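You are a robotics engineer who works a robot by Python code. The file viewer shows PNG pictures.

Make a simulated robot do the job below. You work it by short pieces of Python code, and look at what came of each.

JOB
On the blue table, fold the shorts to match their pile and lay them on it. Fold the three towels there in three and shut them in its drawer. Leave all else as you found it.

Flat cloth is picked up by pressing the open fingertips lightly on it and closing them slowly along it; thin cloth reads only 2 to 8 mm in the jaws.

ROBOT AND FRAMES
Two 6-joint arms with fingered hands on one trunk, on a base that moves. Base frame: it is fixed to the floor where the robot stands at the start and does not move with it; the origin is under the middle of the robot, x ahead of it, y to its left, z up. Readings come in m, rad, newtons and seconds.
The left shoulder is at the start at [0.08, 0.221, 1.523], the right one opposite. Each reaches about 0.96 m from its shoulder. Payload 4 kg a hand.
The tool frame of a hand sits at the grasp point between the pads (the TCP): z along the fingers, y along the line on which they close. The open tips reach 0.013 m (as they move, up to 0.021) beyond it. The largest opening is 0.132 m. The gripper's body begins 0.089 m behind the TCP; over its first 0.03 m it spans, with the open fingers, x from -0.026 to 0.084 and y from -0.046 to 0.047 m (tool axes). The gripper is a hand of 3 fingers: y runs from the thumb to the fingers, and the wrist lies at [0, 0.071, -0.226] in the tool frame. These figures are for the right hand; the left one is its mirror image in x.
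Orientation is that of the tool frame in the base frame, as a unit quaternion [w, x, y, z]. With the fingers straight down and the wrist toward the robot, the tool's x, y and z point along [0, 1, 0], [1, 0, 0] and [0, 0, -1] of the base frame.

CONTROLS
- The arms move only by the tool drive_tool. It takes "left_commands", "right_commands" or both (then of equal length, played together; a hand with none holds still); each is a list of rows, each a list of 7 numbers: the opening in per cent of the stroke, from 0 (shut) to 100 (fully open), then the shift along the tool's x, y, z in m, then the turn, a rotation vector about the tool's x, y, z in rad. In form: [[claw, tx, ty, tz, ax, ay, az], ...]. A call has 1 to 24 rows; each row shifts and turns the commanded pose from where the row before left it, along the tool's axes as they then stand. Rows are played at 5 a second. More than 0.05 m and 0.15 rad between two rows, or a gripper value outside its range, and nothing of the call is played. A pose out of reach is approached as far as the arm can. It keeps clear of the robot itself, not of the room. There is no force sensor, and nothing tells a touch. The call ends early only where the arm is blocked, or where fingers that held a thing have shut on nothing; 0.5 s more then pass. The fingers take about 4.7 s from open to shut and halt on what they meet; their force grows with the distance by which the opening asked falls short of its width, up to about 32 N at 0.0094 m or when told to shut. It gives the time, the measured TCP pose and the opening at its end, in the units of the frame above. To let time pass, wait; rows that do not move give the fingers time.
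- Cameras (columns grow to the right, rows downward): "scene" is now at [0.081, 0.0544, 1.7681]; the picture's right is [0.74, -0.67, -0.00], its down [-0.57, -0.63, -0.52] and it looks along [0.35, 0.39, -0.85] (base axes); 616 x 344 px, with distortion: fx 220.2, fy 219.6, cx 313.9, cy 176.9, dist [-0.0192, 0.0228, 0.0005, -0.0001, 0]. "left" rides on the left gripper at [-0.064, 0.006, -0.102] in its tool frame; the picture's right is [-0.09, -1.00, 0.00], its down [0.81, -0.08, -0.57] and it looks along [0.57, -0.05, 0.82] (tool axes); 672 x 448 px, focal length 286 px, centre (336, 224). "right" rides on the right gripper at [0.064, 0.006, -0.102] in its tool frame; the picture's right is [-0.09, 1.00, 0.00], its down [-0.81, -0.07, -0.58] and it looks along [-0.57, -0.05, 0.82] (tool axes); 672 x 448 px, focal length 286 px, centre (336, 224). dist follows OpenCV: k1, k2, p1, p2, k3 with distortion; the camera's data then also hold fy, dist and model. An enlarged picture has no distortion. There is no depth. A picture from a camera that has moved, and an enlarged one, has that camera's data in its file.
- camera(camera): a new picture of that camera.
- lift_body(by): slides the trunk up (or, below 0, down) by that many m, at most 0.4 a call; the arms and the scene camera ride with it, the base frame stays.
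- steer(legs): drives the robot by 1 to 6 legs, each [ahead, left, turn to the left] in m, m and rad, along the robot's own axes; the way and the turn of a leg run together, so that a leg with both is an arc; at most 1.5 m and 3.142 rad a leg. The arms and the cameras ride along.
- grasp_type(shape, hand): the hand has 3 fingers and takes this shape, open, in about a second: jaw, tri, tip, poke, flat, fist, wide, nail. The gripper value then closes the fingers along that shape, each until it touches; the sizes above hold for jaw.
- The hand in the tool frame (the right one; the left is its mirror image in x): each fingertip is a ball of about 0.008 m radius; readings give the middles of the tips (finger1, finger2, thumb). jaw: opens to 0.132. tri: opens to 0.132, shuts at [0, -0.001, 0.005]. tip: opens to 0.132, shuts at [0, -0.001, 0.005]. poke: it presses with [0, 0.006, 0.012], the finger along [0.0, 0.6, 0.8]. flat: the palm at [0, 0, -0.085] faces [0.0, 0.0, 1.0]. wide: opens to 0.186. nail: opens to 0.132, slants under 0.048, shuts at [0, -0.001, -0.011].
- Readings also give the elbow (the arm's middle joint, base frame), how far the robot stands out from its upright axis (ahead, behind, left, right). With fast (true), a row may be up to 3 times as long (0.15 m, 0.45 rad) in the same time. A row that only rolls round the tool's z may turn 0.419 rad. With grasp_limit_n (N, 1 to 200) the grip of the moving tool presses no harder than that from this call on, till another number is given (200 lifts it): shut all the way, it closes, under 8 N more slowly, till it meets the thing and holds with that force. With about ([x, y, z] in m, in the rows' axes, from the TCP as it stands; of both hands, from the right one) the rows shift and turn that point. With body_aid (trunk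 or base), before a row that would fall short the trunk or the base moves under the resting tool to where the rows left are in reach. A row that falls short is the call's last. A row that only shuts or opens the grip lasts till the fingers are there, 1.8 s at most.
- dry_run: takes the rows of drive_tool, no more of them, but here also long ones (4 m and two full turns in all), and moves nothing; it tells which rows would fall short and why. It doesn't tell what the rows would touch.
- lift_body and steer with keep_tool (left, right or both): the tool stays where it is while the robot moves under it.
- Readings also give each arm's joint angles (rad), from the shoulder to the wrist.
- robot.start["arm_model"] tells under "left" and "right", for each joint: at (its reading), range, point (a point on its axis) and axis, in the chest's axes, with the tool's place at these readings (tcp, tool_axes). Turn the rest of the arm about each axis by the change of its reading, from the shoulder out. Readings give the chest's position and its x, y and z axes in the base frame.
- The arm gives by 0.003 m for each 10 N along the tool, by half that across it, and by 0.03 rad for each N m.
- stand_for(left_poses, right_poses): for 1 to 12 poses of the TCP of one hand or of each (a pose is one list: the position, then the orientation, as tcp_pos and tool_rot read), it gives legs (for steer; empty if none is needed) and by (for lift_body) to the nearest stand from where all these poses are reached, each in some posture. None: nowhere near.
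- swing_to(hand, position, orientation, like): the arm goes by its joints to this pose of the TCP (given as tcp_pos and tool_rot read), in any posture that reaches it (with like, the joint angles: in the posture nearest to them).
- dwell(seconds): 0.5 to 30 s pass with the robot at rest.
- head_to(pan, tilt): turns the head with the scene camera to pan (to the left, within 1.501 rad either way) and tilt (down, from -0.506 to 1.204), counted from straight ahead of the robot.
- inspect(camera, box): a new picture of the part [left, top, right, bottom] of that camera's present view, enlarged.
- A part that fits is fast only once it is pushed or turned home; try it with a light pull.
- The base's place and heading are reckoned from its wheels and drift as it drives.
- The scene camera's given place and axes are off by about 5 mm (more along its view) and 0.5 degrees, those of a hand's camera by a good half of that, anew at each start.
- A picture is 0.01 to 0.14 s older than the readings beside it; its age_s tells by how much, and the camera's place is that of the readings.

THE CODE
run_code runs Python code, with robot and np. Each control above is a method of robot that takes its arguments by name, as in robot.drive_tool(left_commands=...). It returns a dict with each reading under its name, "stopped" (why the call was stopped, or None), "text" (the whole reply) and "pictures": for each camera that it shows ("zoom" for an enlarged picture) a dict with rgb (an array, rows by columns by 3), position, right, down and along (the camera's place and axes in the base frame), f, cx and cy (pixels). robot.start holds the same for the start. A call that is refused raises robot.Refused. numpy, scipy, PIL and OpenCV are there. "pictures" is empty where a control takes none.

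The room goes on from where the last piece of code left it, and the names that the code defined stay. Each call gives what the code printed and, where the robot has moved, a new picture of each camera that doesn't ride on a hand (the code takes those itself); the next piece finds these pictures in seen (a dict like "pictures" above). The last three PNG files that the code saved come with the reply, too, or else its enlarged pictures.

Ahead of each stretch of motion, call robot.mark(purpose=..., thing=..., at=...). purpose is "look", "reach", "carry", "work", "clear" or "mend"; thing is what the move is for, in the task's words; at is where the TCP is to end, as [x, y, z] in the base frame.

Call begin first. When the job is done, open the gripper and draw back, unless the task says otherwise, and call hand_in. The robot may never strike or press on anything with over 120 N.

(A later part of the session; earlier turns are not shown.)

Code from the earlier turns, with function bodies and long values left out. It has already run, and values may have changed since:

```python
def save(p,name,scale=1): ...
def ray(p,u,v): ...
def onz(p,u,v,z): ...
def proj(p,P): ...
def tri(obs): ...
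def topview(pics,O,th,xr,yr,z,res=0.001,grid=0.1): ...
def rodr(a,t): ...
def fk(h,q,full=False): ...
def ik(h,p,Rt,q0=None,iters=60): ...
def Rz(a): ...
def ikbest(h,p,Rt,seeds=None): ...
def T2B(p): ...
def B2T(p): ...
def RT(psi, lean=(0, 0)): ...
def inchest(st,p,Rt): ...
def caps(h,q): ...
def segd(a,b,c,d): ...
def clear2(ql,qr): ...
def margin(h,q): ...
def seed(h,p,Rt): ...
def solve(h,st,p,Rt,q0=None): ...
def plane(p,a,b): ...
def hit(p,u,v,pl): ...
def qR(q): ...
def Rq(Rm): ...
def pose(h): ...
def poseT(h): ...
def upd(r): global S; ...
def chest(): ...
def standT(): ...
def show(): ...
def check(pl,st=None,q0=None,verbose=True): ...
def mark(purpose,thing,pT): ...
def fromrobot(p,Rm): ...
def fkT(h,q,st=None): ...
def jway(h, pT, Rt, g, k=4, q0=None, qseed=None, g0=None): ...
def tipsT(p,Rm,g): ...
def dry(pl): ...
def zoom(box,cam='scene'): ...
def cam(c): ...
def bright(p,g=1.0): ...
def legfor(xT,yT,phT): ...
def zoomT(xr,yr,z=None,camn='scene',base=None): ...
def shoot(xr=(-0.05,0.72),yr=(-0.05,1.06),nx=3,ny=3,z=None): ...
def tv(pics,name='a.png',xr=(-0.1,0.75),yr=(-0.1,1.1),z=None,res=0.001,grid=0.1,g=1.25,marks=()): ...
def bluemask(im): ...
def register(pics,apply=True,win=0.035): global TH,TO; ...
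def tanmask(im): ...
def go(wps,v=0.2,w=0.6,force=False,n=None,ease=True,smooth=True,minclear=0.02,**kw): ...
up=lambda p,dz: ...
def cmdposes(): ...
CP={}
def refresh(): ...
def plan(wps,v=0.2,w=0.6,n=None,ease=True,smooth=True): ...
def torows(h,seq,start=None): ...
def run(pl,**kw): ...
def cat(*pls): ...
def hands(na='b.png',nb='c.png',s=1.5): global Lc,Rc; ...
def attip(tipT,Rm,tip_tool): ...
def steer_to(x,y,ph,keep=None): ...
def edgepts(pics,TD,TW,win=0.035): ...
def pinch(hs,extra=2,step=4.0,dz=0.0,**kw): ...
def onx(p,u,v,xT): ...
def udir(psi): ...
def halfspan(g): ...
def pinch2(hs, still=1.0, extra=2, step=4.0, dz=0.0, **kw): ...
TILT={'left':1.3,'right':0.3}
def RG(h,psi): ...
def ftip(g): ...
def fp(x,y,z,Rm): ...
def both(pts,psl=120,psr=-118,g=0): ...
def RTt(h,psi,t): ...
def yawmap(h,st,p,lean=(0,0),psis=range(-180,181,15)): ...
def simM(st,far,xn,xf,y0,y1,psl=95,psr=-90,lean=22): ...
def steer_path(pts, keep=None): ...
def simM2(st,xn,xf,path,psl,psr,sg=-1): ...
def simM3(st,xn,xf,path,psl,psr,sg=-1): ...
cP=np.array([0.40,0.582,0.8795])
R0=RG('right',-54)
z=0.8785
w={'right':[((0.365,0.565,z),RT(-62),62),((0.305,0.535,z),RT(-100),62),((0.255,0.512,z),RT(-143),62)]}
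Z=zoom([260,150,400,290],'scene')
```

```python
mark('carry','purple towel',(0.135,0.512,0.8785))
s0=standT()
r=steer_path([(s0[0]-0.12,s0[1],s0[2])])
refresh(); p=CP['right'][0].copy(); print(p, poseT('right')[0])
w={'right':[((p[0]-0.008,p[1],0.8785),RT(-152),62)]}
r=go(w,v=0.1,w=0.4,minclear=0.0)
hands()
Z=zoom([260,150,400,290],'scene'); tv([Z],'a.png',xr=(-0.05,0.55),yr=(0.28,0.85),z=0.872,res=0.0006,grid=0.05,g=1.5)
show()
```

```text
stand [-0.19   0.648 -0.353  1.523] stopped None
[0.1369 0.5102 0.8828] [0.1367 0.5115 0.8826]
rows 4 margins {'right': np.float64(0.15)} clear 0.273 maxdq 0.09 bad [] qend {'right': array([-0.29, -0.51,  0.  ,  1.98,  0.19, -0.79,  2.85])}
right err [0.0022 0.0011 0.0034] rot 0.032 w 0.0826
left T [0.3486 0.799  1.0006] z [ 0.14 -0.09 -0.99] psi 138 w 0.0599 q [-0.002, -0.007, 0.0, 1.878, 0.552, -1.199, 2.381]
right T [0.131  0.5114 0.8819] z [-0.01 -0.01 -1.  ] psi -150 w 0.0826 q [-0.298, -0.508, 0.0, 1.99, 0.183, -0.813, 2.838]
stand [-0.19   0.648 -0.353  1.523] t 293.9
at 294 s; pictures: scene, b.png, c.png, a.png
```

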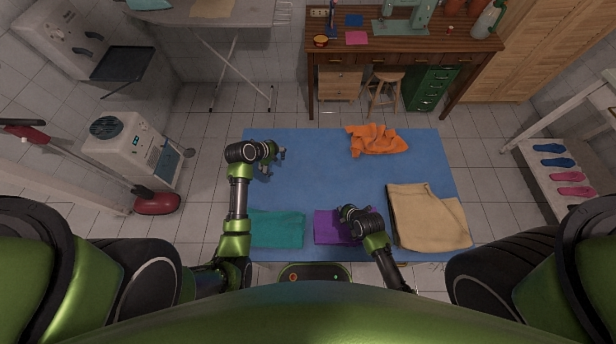

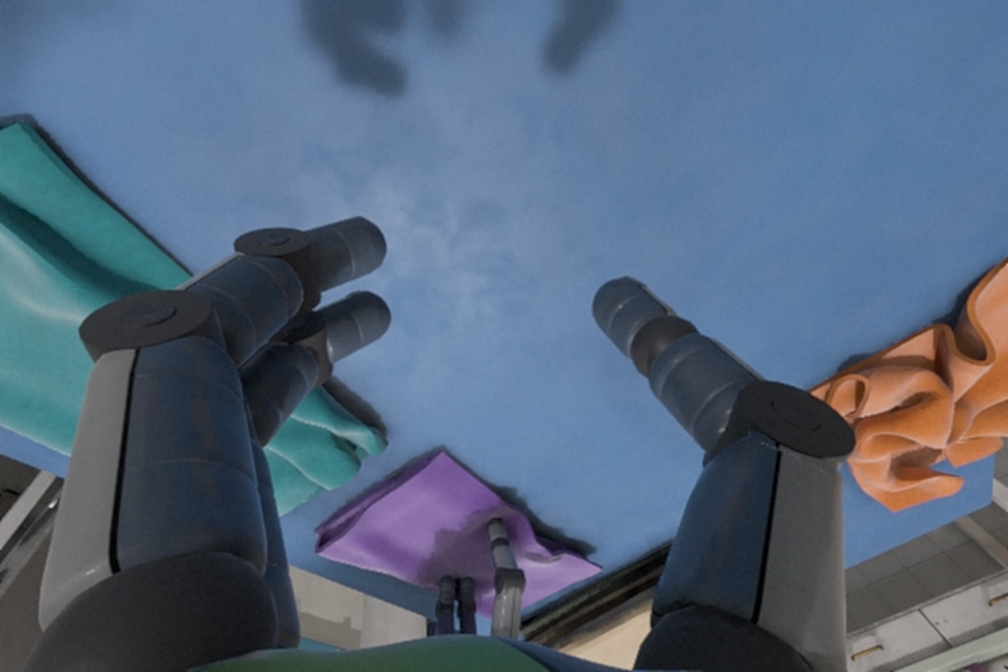

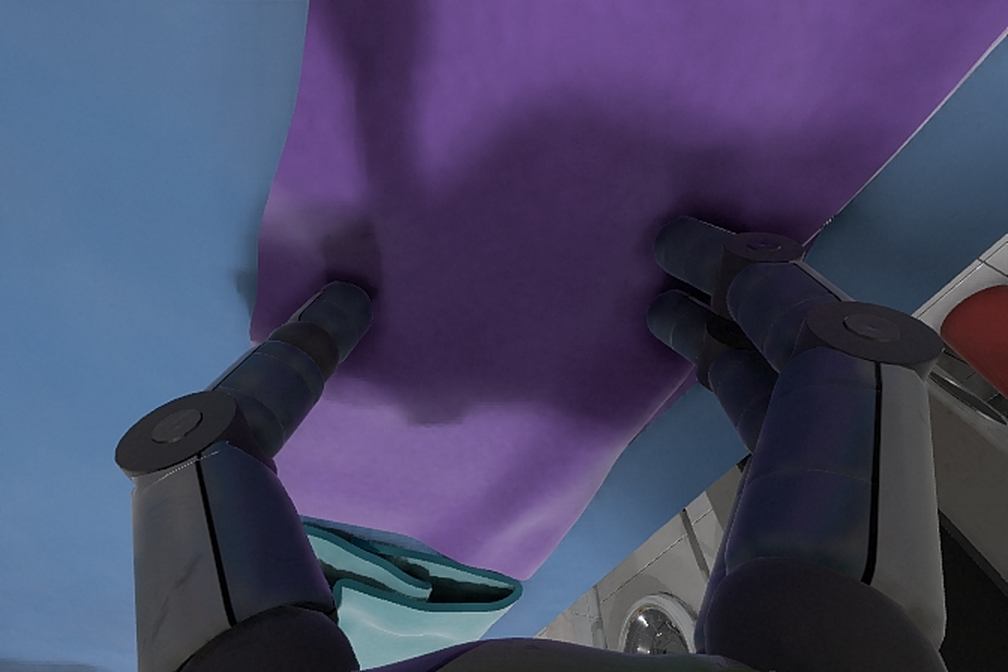

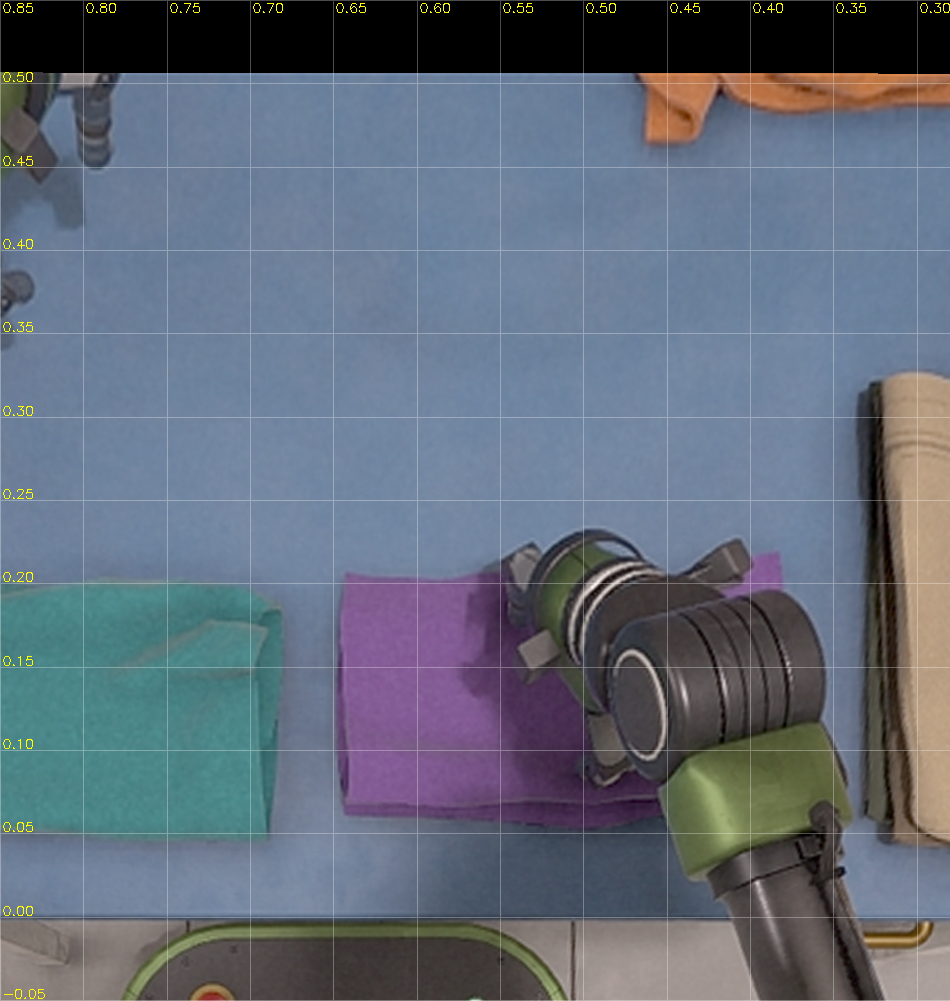

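```python
Z2=zoom([190,330,370,448],'right'); save(bright(Z2,1.5),'b.png',1.5)
Z=zoom([340,115,420,165],'scene'); save(bright(Z,1.2),'a.png',1.7)
Z3=zoom([520,160,672,360],'left'); save(bright(Z3,1.2),'c.png',1.5)
```

```text
at 294 s; pictures: b.png, a.png, c.png
```

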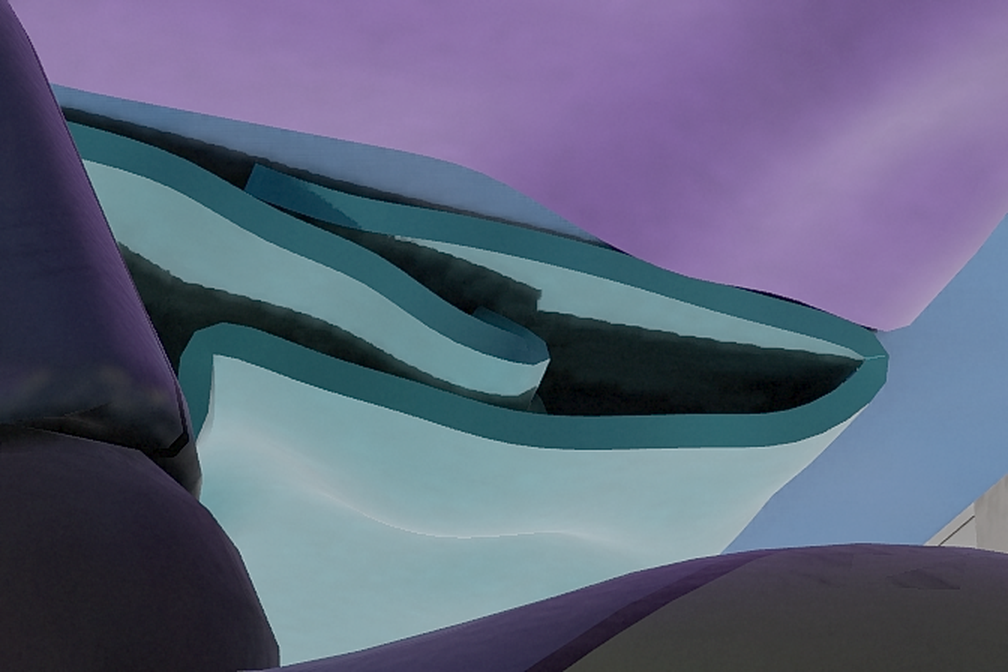

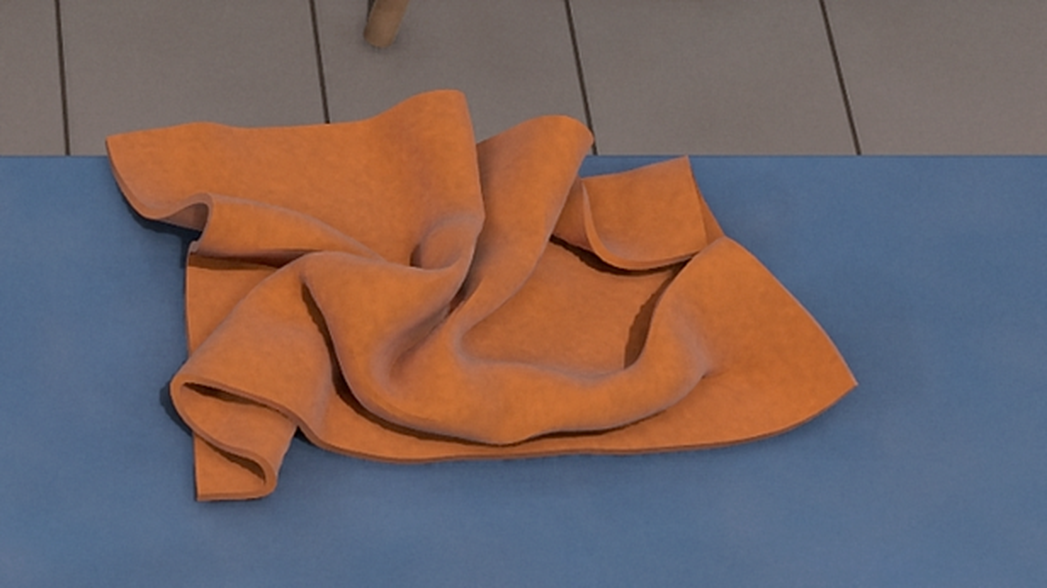

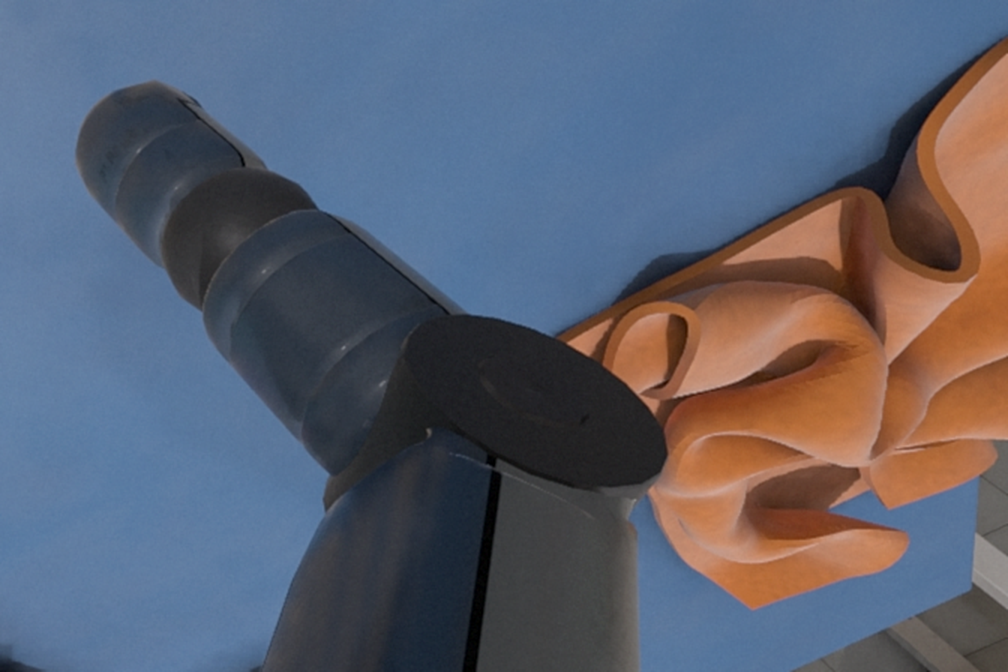

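```python
st=(-0.08,0.48,0)
s0=standT(); off=np.array([st[0]-s0[0],st[1]-s0[1],0])
RlK=RTt('left',98,-9); RrQ=RTt('right',-106,-18)
pL=np.array([0.455,0.425,0.955]); pR=np.array([0.525,0.21,0.965])
mark('reach','orange towel',pR)
refresh()
w={'left':[((0.35,0.76,0.99),RT(128,(-5,5)),46),((0.348,0.68,0.975),RT(112,(-3,6)),46),(pL-off,RlK,46)],
   'right':[(up(CP['right'][0],0.035),RT(-148),60),((0.27,0.45,0.96),RT(-128,(-3,-8)),57),(pR-off,RrQ,55)]}
r=go(w,v=0.2,w=0.7,minclear=0.0)
if r is not None:
    r=steer_path([st])
PP=shoot((0.1,0.7),(-0.05,1.06),2,3); register(PP)
show()
hands()
tv(PP[1:],'a.png',xr=(0.0,0.7),yr=(0.05,0.8),z=0.865,res=0.0007,grid=0.05,g=1.3)
```

```text
rows 12 margins {'left': np.float64(0.65), 'right': np.float64(0.18)} clear 0.155 maxdq 0.20 bad [] qend {'left': array([-0.37,  0.25,  0.  ,  1.42,  0.74, -1.28,  2.01]), 'right': array([ 0.34,  0.4 ,  0.  ,  1.19,  1.  , -1.64,  1.55])}
left err [ 0.0013  0.0002 -0.0015] rot 0.005 w 0.06
right err [ 0.0033  0.0063 -0.002 ] rot 0.018 w 0.0722
stand [-0.078  0.477  0.335  1.523] stopped None
register [-0.0022 -0.0039 -0.0034] {'L': (47, -0.0001), 'R': (9, 0.0088), 'F': (43, -0.0)} mad 0.0003
left T [0.4591 0.4335 0.9539] z [ 0.02 -0.13 -0.99] psi 99 w 0.06 q [-0.375, 0.243, 0.0, 1.442, 0.733, -1.276, 2.021]
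right T [0.5321 0.225  0.9634] z [ 0.07  0.28 -0.96] psi -105 w 0.0722 q [0.328, 0.386, 0.0, 1.21, 0.995, -1.641, 1.557]
stand [-0.077  0.481  0.531  1.523] t 300.1
at 300 s; pictures: scene, b.png, c.png, a.png
```

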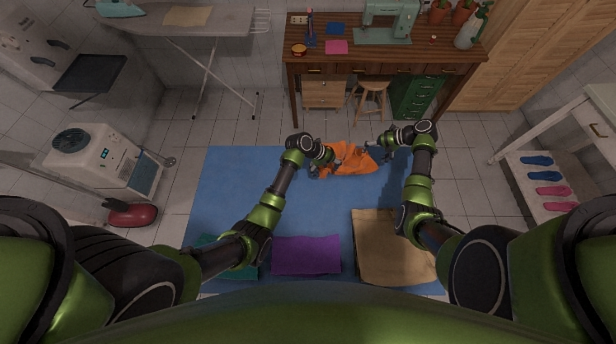

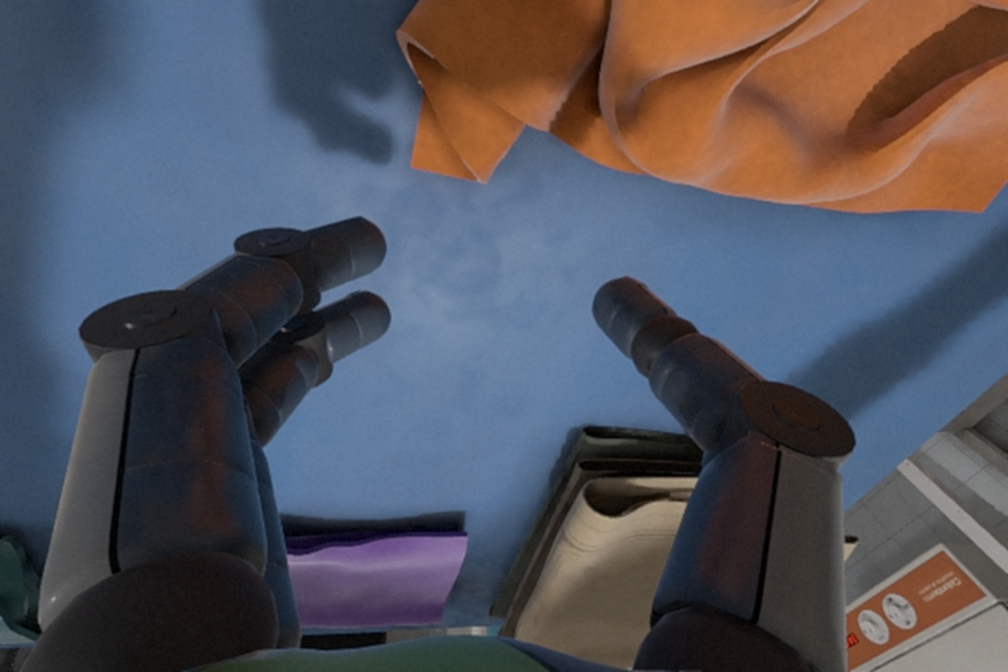

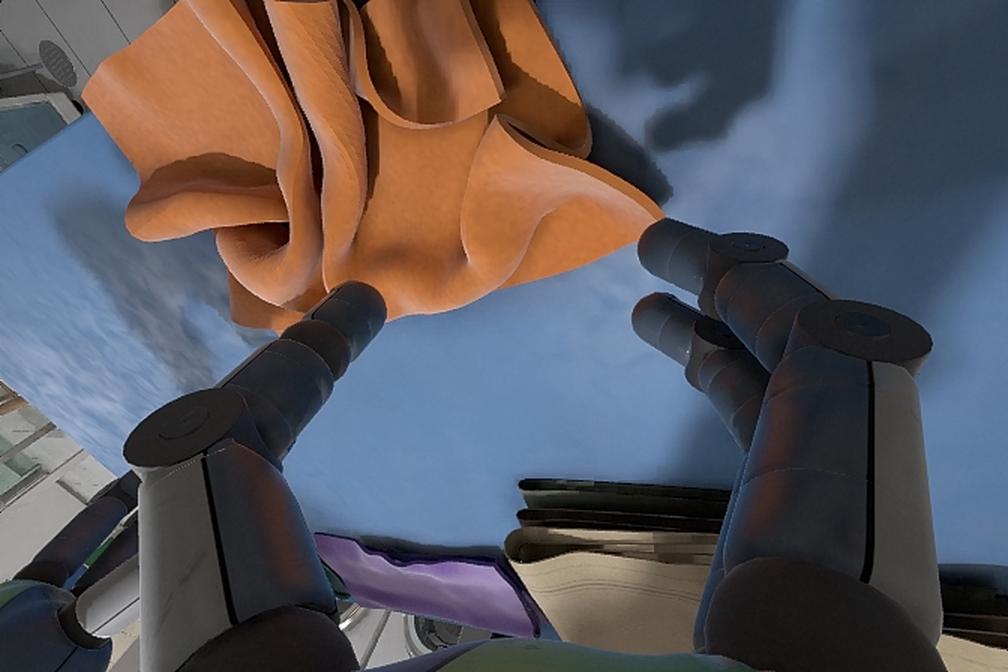

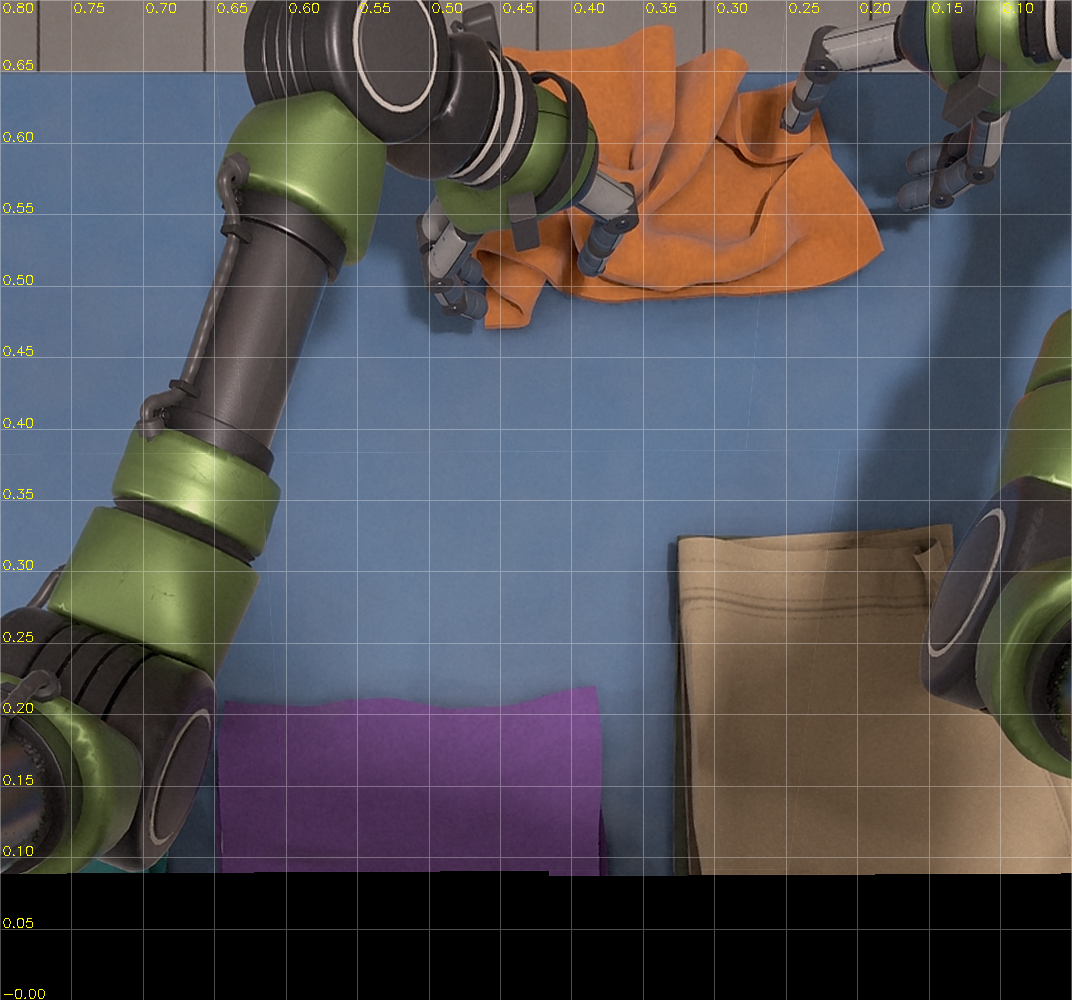

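```python
Z=zoom([310,135,390,185],'scene'); save(bright(Z,1.2),'a.png',1.5)
tv([Lc],'b.png',xr=(0.43,0.58),yr=(0.33,0.53),z=0.864,res=0.0002,grid=0.01,g=1.2)
tv([Rc],'c.png',xr=(0.46,0.68),yr=(0.12,0.4),z=0.864,res=0.0003,grid=0.02,g=1.2)
```

```text
at 300 s; pictures: a.png, b.png, c.png
```

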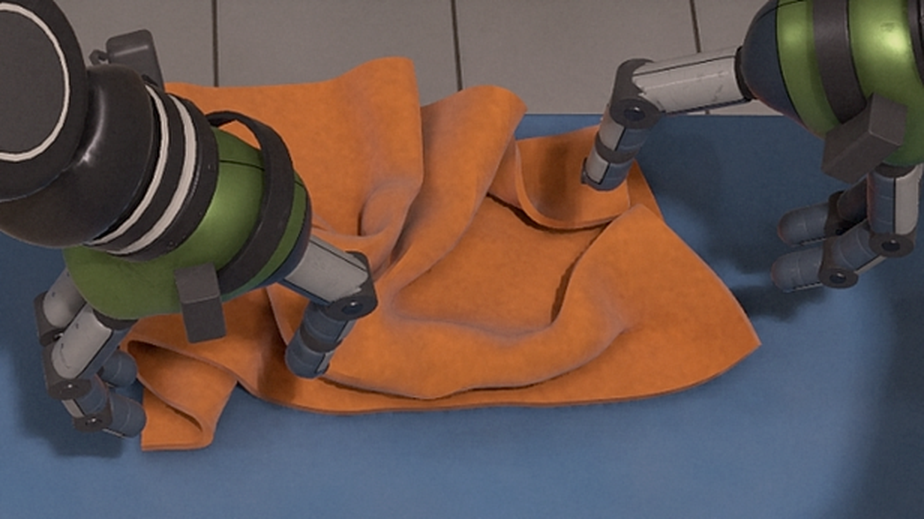

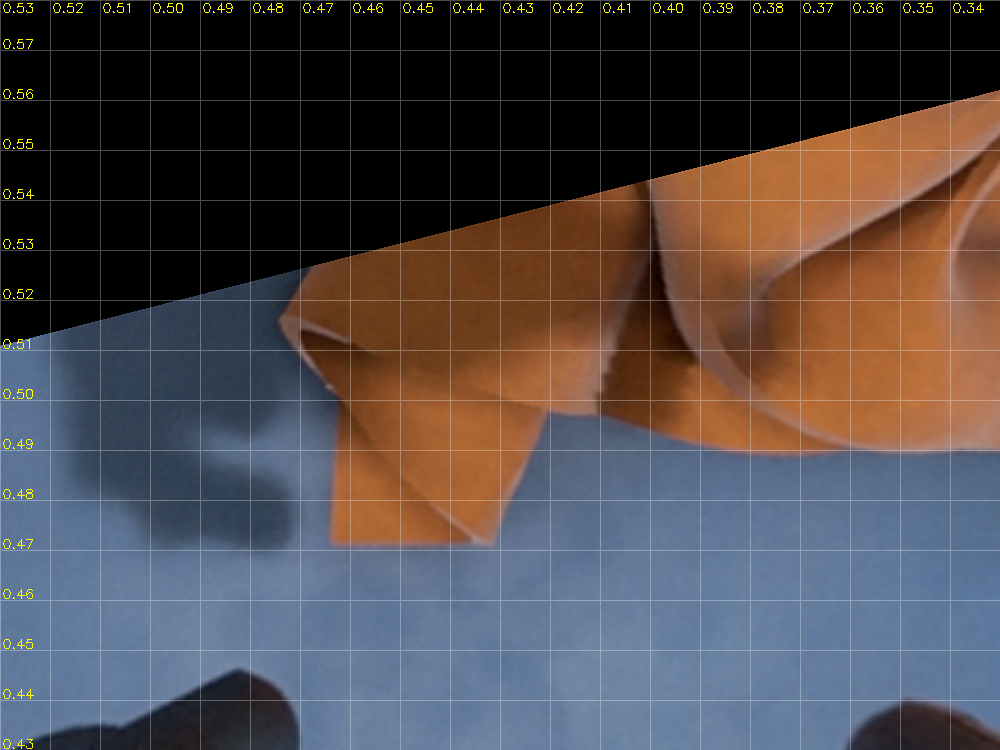

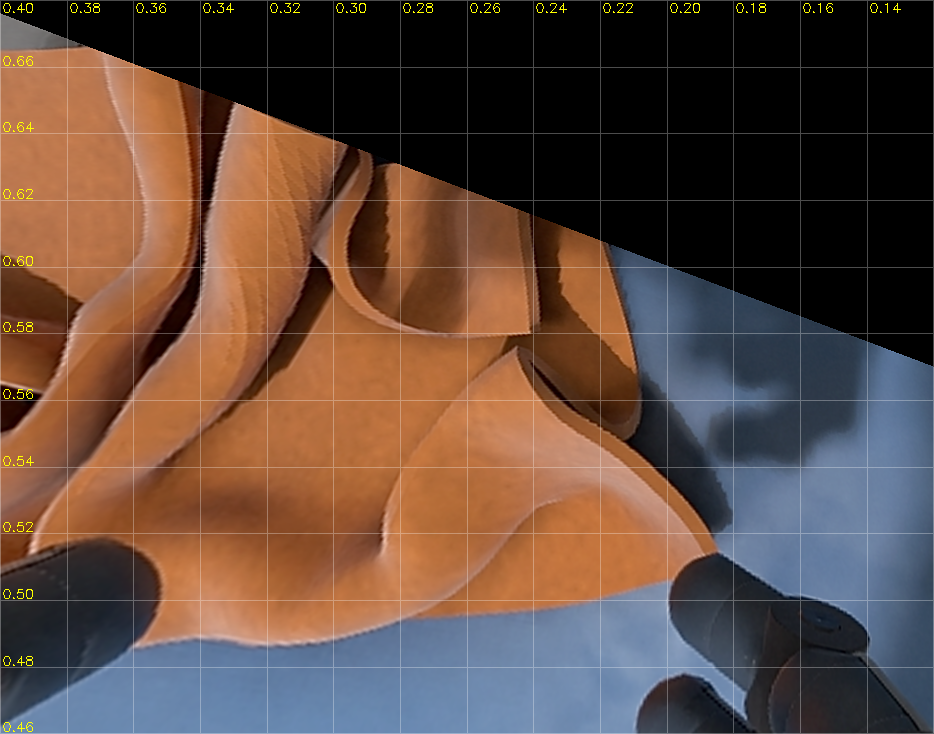

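```python
for nm,obs in {'Q':[(Z,761/1.5,346/1.5),(Rc,668/1.5,219/1.5)],'peak':[(Z,640/1.5,205/1.5),(Rc,497/1.5,113/1.5)],'K':[(Z,141/1.5,446/1.5),(Lc,411/1.5,168/1.5)]}.items():
    X,res=tri(obs); print(nm,B2T(X).round(4),np.round(res,4))
```

```text
Q [0.5176 0.1839 0.8754] [0.0007 0.0007]
peak [0.5788 0.2348 0.8936] [0.0016 0.0016]
K [0.4713 0.462  0.866 ] [0.0013 0.0013]
at 300 s; pictures: none, as the robot has not moved
```

```python
ftL=[-0.012,halfspan(46)-0.001,0.005]; ftR=[0,halfspan(55)-0.001,0.005]
def RTx(h,psi,t,lx):
    u=udir(psi); a=TILT[h]+t; return RT(psi,(-a*u[0]+lx,-a*u[1]))
RlK=RTx('left',98,-9,3); RrQ=RTt('right',-106,-18)
fK=np.array([0.4775,0.4565,0.869]); fQ=np.array([0.5245,0.207,0.869])
mark('reach','orange towel',attip(fK,RlK,ftL))
w={'left':[(attip(fK+[-0.003,0.003,0.03],RlK,ftL),RlK,46),(attip(fK,RlK,ftL),RlK,46)],
   'right':[(attip(up(fQ,0.03),RrQ,ftR),RrQ,55),(attip(fQ,RrQ,ftR),RrQ,55)]}
r=go(w,v=0.08,minclear=0.0)
hands()
Z=zoom([290,135,390,195],'scene'); save(bright(Z,1.2),'a.png',1.5)
```

```text
rows 8 margins {'left': np.float64(0.67), 'right': np.float64(0.39)} clear 0.121 maxdq 0.07 bad [] qend {'left': array([-0.38,  0.38,  0.  ,  1.02,  0.82, -1.12,  1.83]), 'right': array([ 0.29,  0.44,  0.  ,  0.89,  1.02, -1.44,  1.36])}
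left err [-0.0003  0.0007  0.0011] rot 0.009 w 0.06
right err [-0.0004 -0.0022  0.0015] rot 0.022 w 0.071
at 302 s; pictures: scene, b.png, c.png, a.png
```

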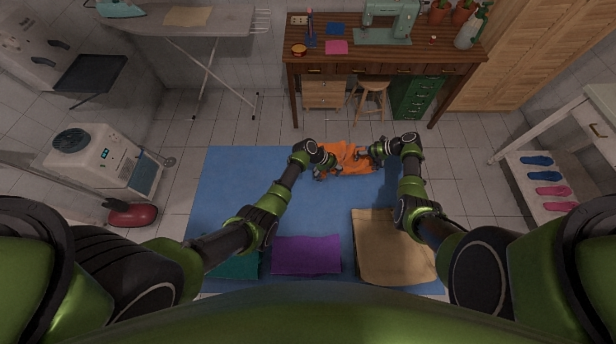

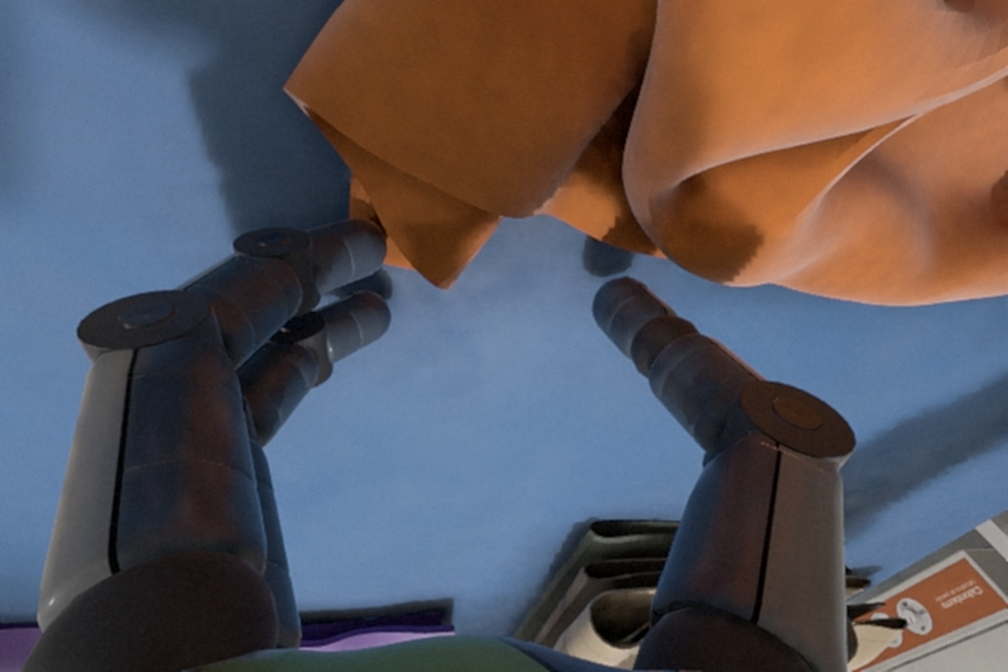

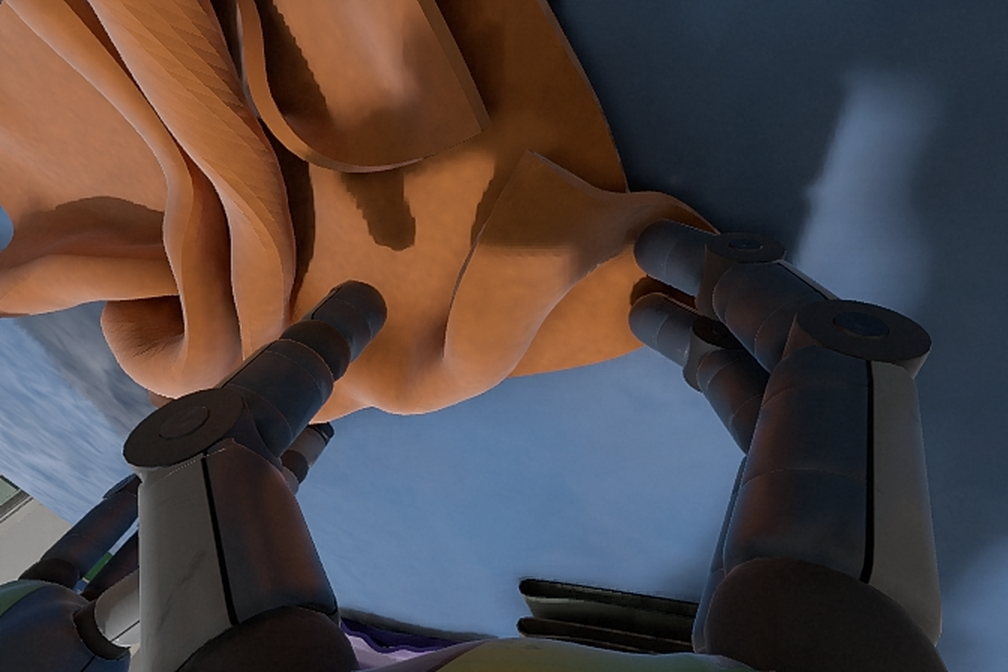

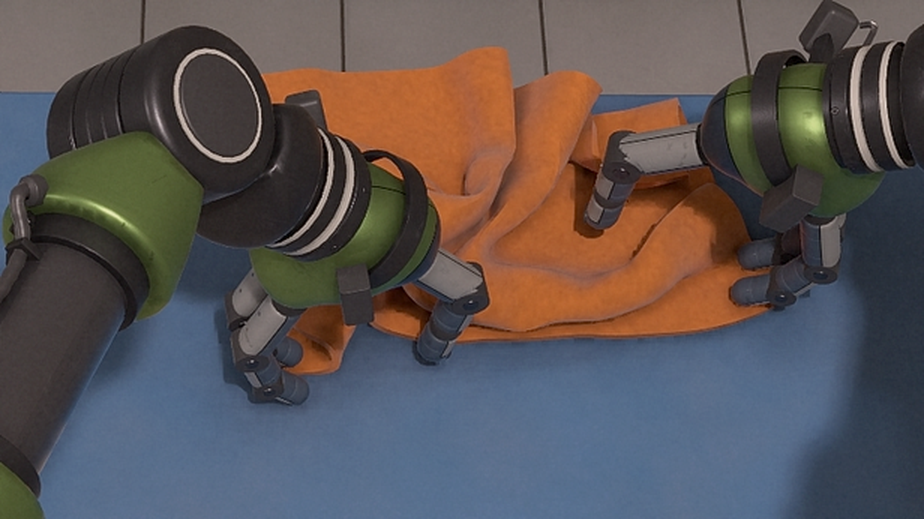

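```python
Rl2=RTx('left',108,-9,3); Rr2=RTt('right',-122,-16)
fK2=np.array([0.405,0.585,0.868]); fQ2=np.array([0.41,0.235,0.8685])
mark('work','orange towel',attip(fK2,Rl2,ftL))
w={'left':[(attip(fK+[-0.002,0.003,-0.001],RlK,ftL),RlK,46),(attip(fK2,Rl2,ftL),Rl2,46)],'right':[(attip(fQ+[-0.003,0,-0.0005],RrQ,ftR),RrQ,55),(attip(fQ2,Rr2,ftR),Rr2,55)]}
r=go(w,v=0.07,minclear=0.0)
hands()
Z=zoom([260,135,390,215],'scene'); save(bright(Z,1.2),'a.png',1.5)
```

```text
rows 13 margins {'left': np.float64(0.68), 'right': np.float64(0.55)} clear 0.123 maxdq 0.06 bad [] qend {'left': array([-0.16,  0.04,  0.  ,  1.47,  0.79, -1.23,  1.89]), 'right': array([ 0.28, -0.  ,  0.  ,  1.5 ,  0.97, -1.29,  1.67])}
left err [ 0.0025 -0.0001  0.0027] rot 0.010 w 0.0604
right err [ 0.0019 -0.0007  0.0028] rot 0.017 w 0.0724
at 306 s; pictures: scene, b.png, c.png, a.png
```

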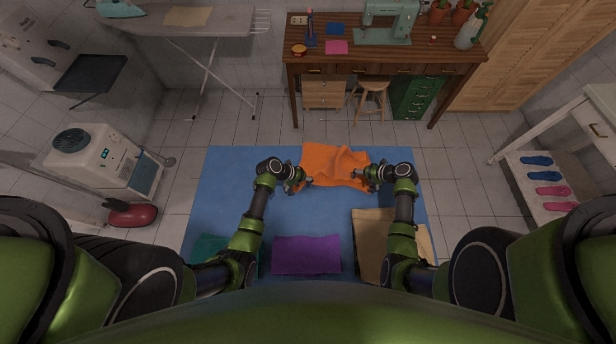

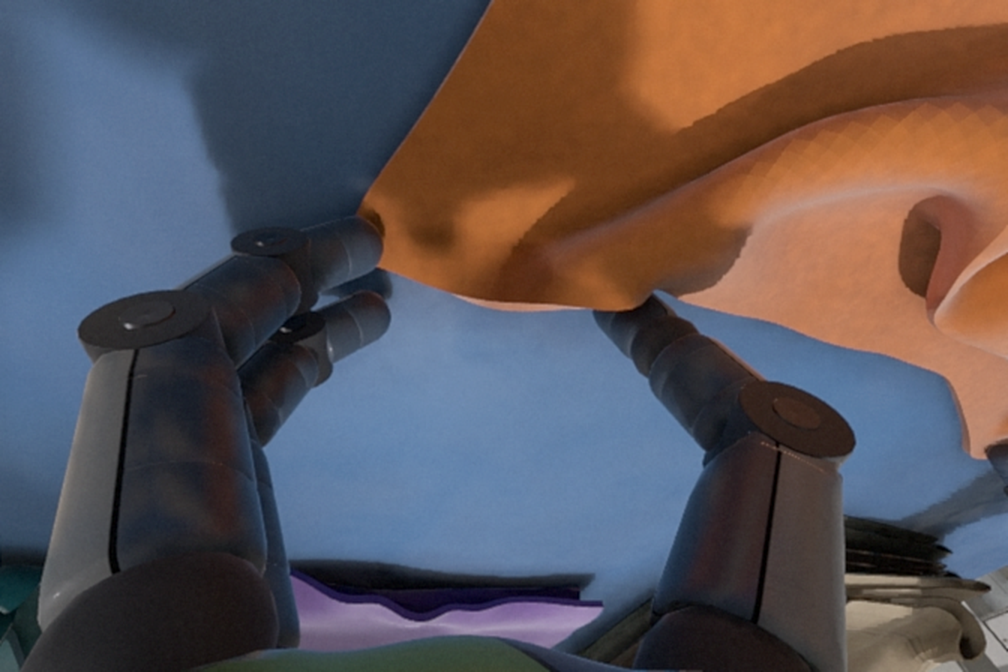

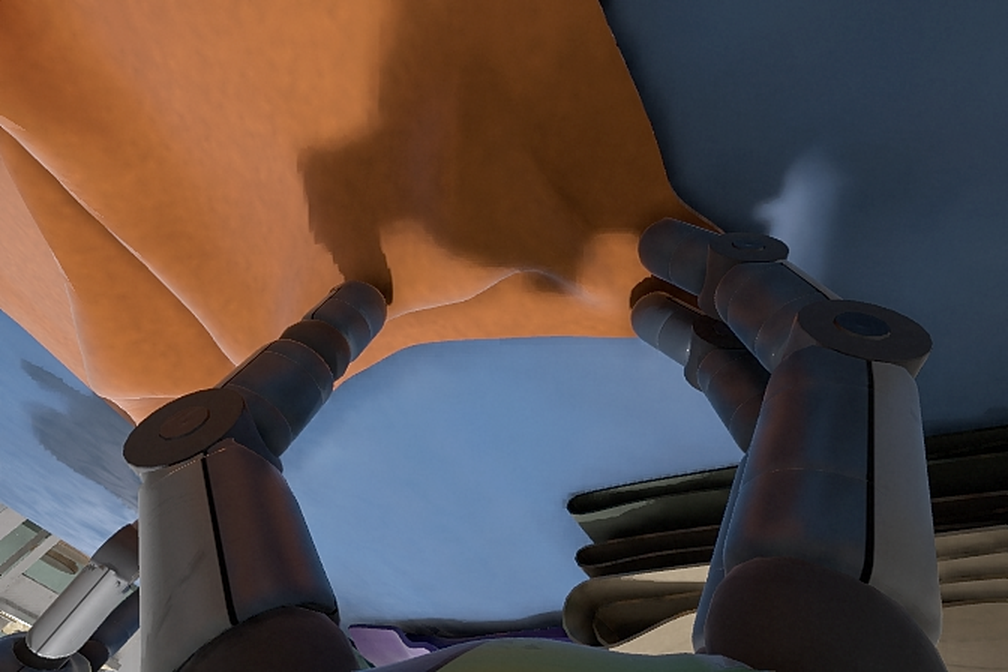

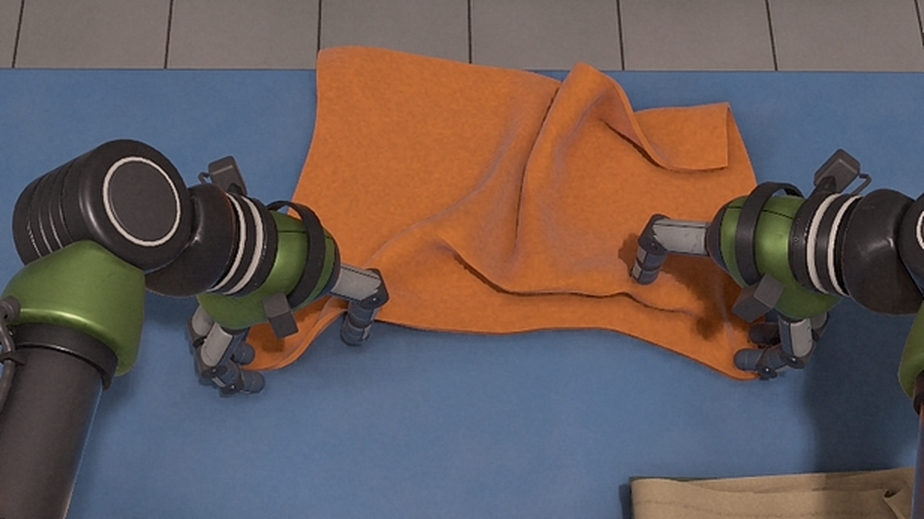

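```python
Rl3=RTx('left',96,-11,3); Rl4=RTx('left',100,-12,3); Rr3=RTt('right',-128,-14); Rr4=RTt('right',-133,-12)
K=[(0.39,0.632),(0.375,0.725),(0.34,0.775),(0.272,0.783)]; Q=[(0.40,0.265),(0.385,0.355),(0.348,0.405),(0.28,0.413)]
mark('work','orange towel',attip((*K[-1],0.868),Rl4,ftL))
w={'left':[(attip((*k,0.868),Rm,ftL),Rm,46) for k,Rm in zip(K,[Rl3,Rl3,Rl4,Rl4])],'right':[(attip((*k,0.8685),Rm,ftR),Rm,55) for k,Rm in zip(Q,[Rr3,Rr3,Rr4,Rr4])]}
r=go(w,v=0.09,minclear=0.0)
hands()
Z=zoom([210,135,370,255],'scene'); tv([Z],'a.png',xr=(0.15,0.7),yr=(0.25,0.85),z=0.865,res=0.0006,grid=0.05,g=1.2)
```

```text
rows 18 margins {'left': np.float64(0.17), 'right': np.float64(0.53)} clear 0.216 maxdq 0.10 bad [] qend {'left': array([ 0.52, -0.2 ,  0.  ,  1.71,  0.82, -1.84,  1.32]), 'right': array([-0.41, -0.34,  0.  ,  1.82,  0.51, -0.69,  2.48])}
left err [0.0031 0.0027 0.0029] rot 0.011 w 0.061
right err [0.001  0.0003 0.0026] rot 0.021 w 0.0724
at 310 s; pictures: scene, b.png, c.png, a.png
```

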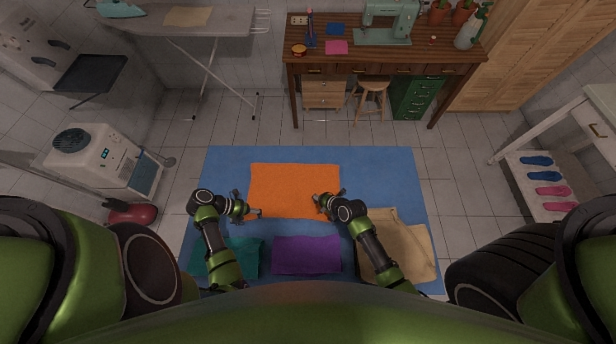

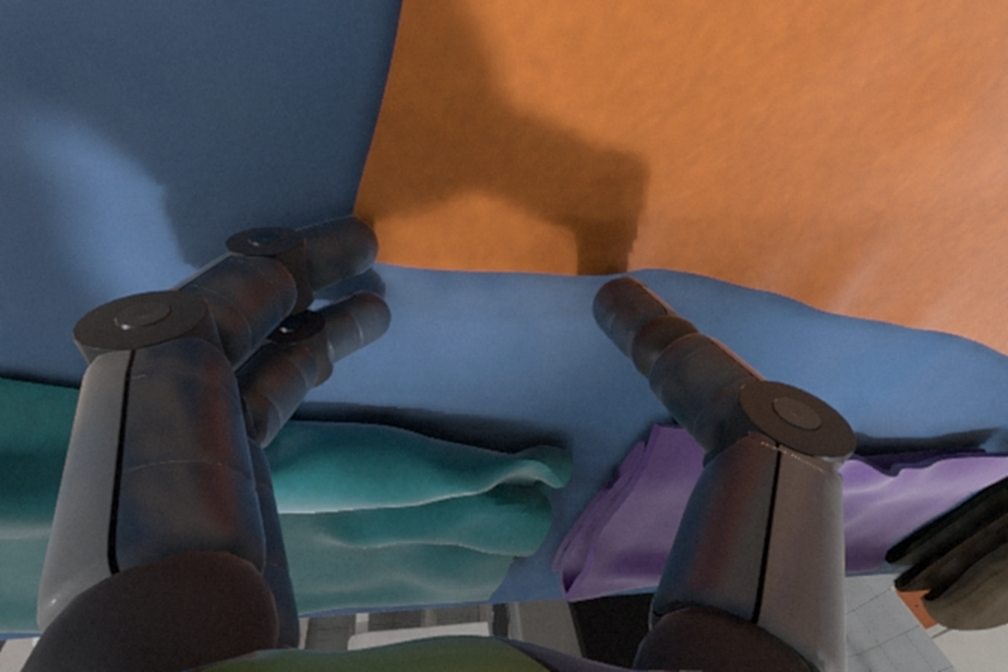

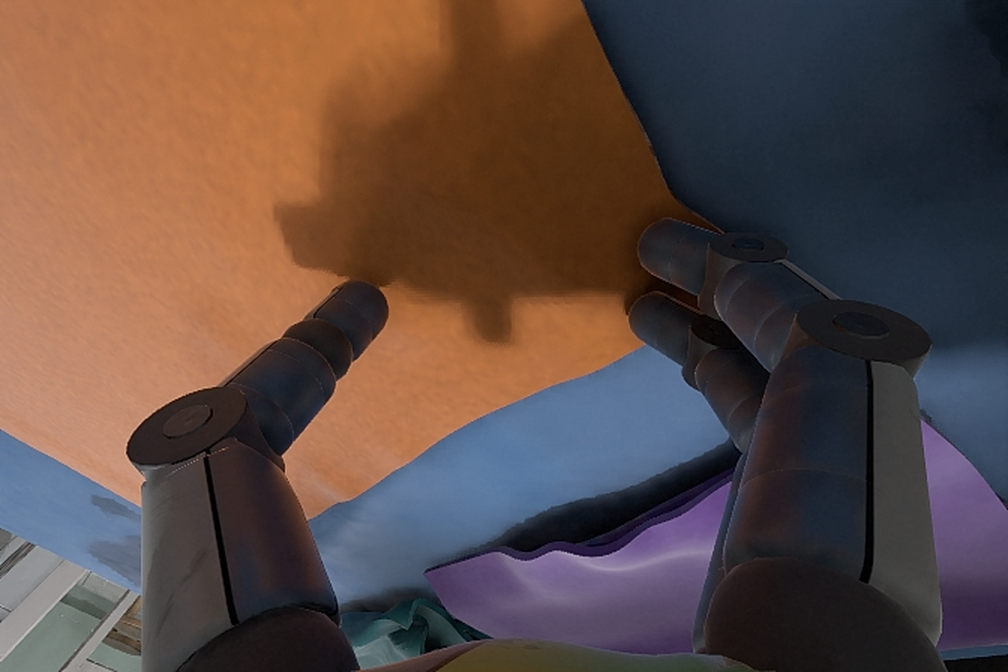

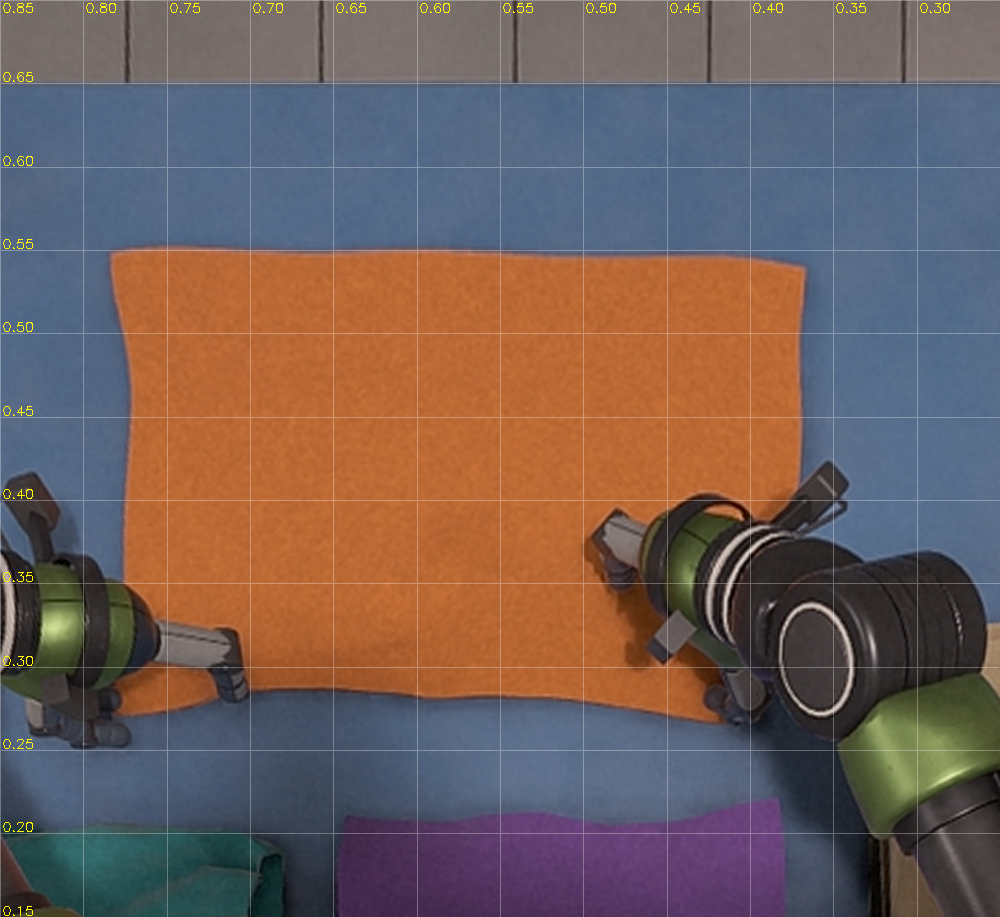

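```python
path=[(0.645,0.91,0,0),(0.645,0.872,0,0),(0.617,0.872,0,0),(0.585,0.937,3,0),(0.53,0.955,11,-2),(0.435,0.889,27,-6),(0.385,0.886,4,-3),(0.385,0.93,0,-3)]
print(simM3((-0.077,0.481,0,1.523),0.313,0.512,path,91,-90))
mark('work','orange towel',poseT('left')[0]+[0,0.07,0])
s0=standT()
r=steer_path([(s0[0]-0.005,s0[1]+0.07,0)])
PP=shoot((0.1,0.7),(-0.05,1.06),2,3); register(PP)
show()
tv(PP[1:],'a.png',xr=(0.15,0.7),yr=(0.3,0.9),z=0.865,res=0.0006,grid=0.05,g=1.2)
```

```text
([0.46, 0.56, 0.59, 0.47, 0.52, 0.34, 0.4, 0.65], [0.75, 0.82, 0.85, 0.76, 0.69, 0.53, 0.53, 0.44], [0.005, 0.022, 0.031, 0.022, 0.042, 0.044, 0.05, 0.05])
stand [-0.084  0.551 -0.328  1.523] stopped None
register [ 0.0005  0.001  -0.0007] {'L': (37, -0.0007), 'R': (42, 0.0004), 'F': (97, 0.0)} mad 0.0003
left T [0.265  0.8116 0.8833] z [-0.02 -0.18 -0.98] psi 99 w 0.0606 q [0.531, -0.208, 0.0, 1.73, 0.817, -1.845, 1.323]
right T [0.3018 0.5084 0.8846] z [ 0.13  0.13 -0.98] psi -133 w 0.0713 q [-0.415, -0.34, 0.0, 1.836, 0.483, -0.712, 2.492]
stand [-0.085  0.55  -0.289  1.523] t 311.7
at 312 s; pictures: scene, a.png
```

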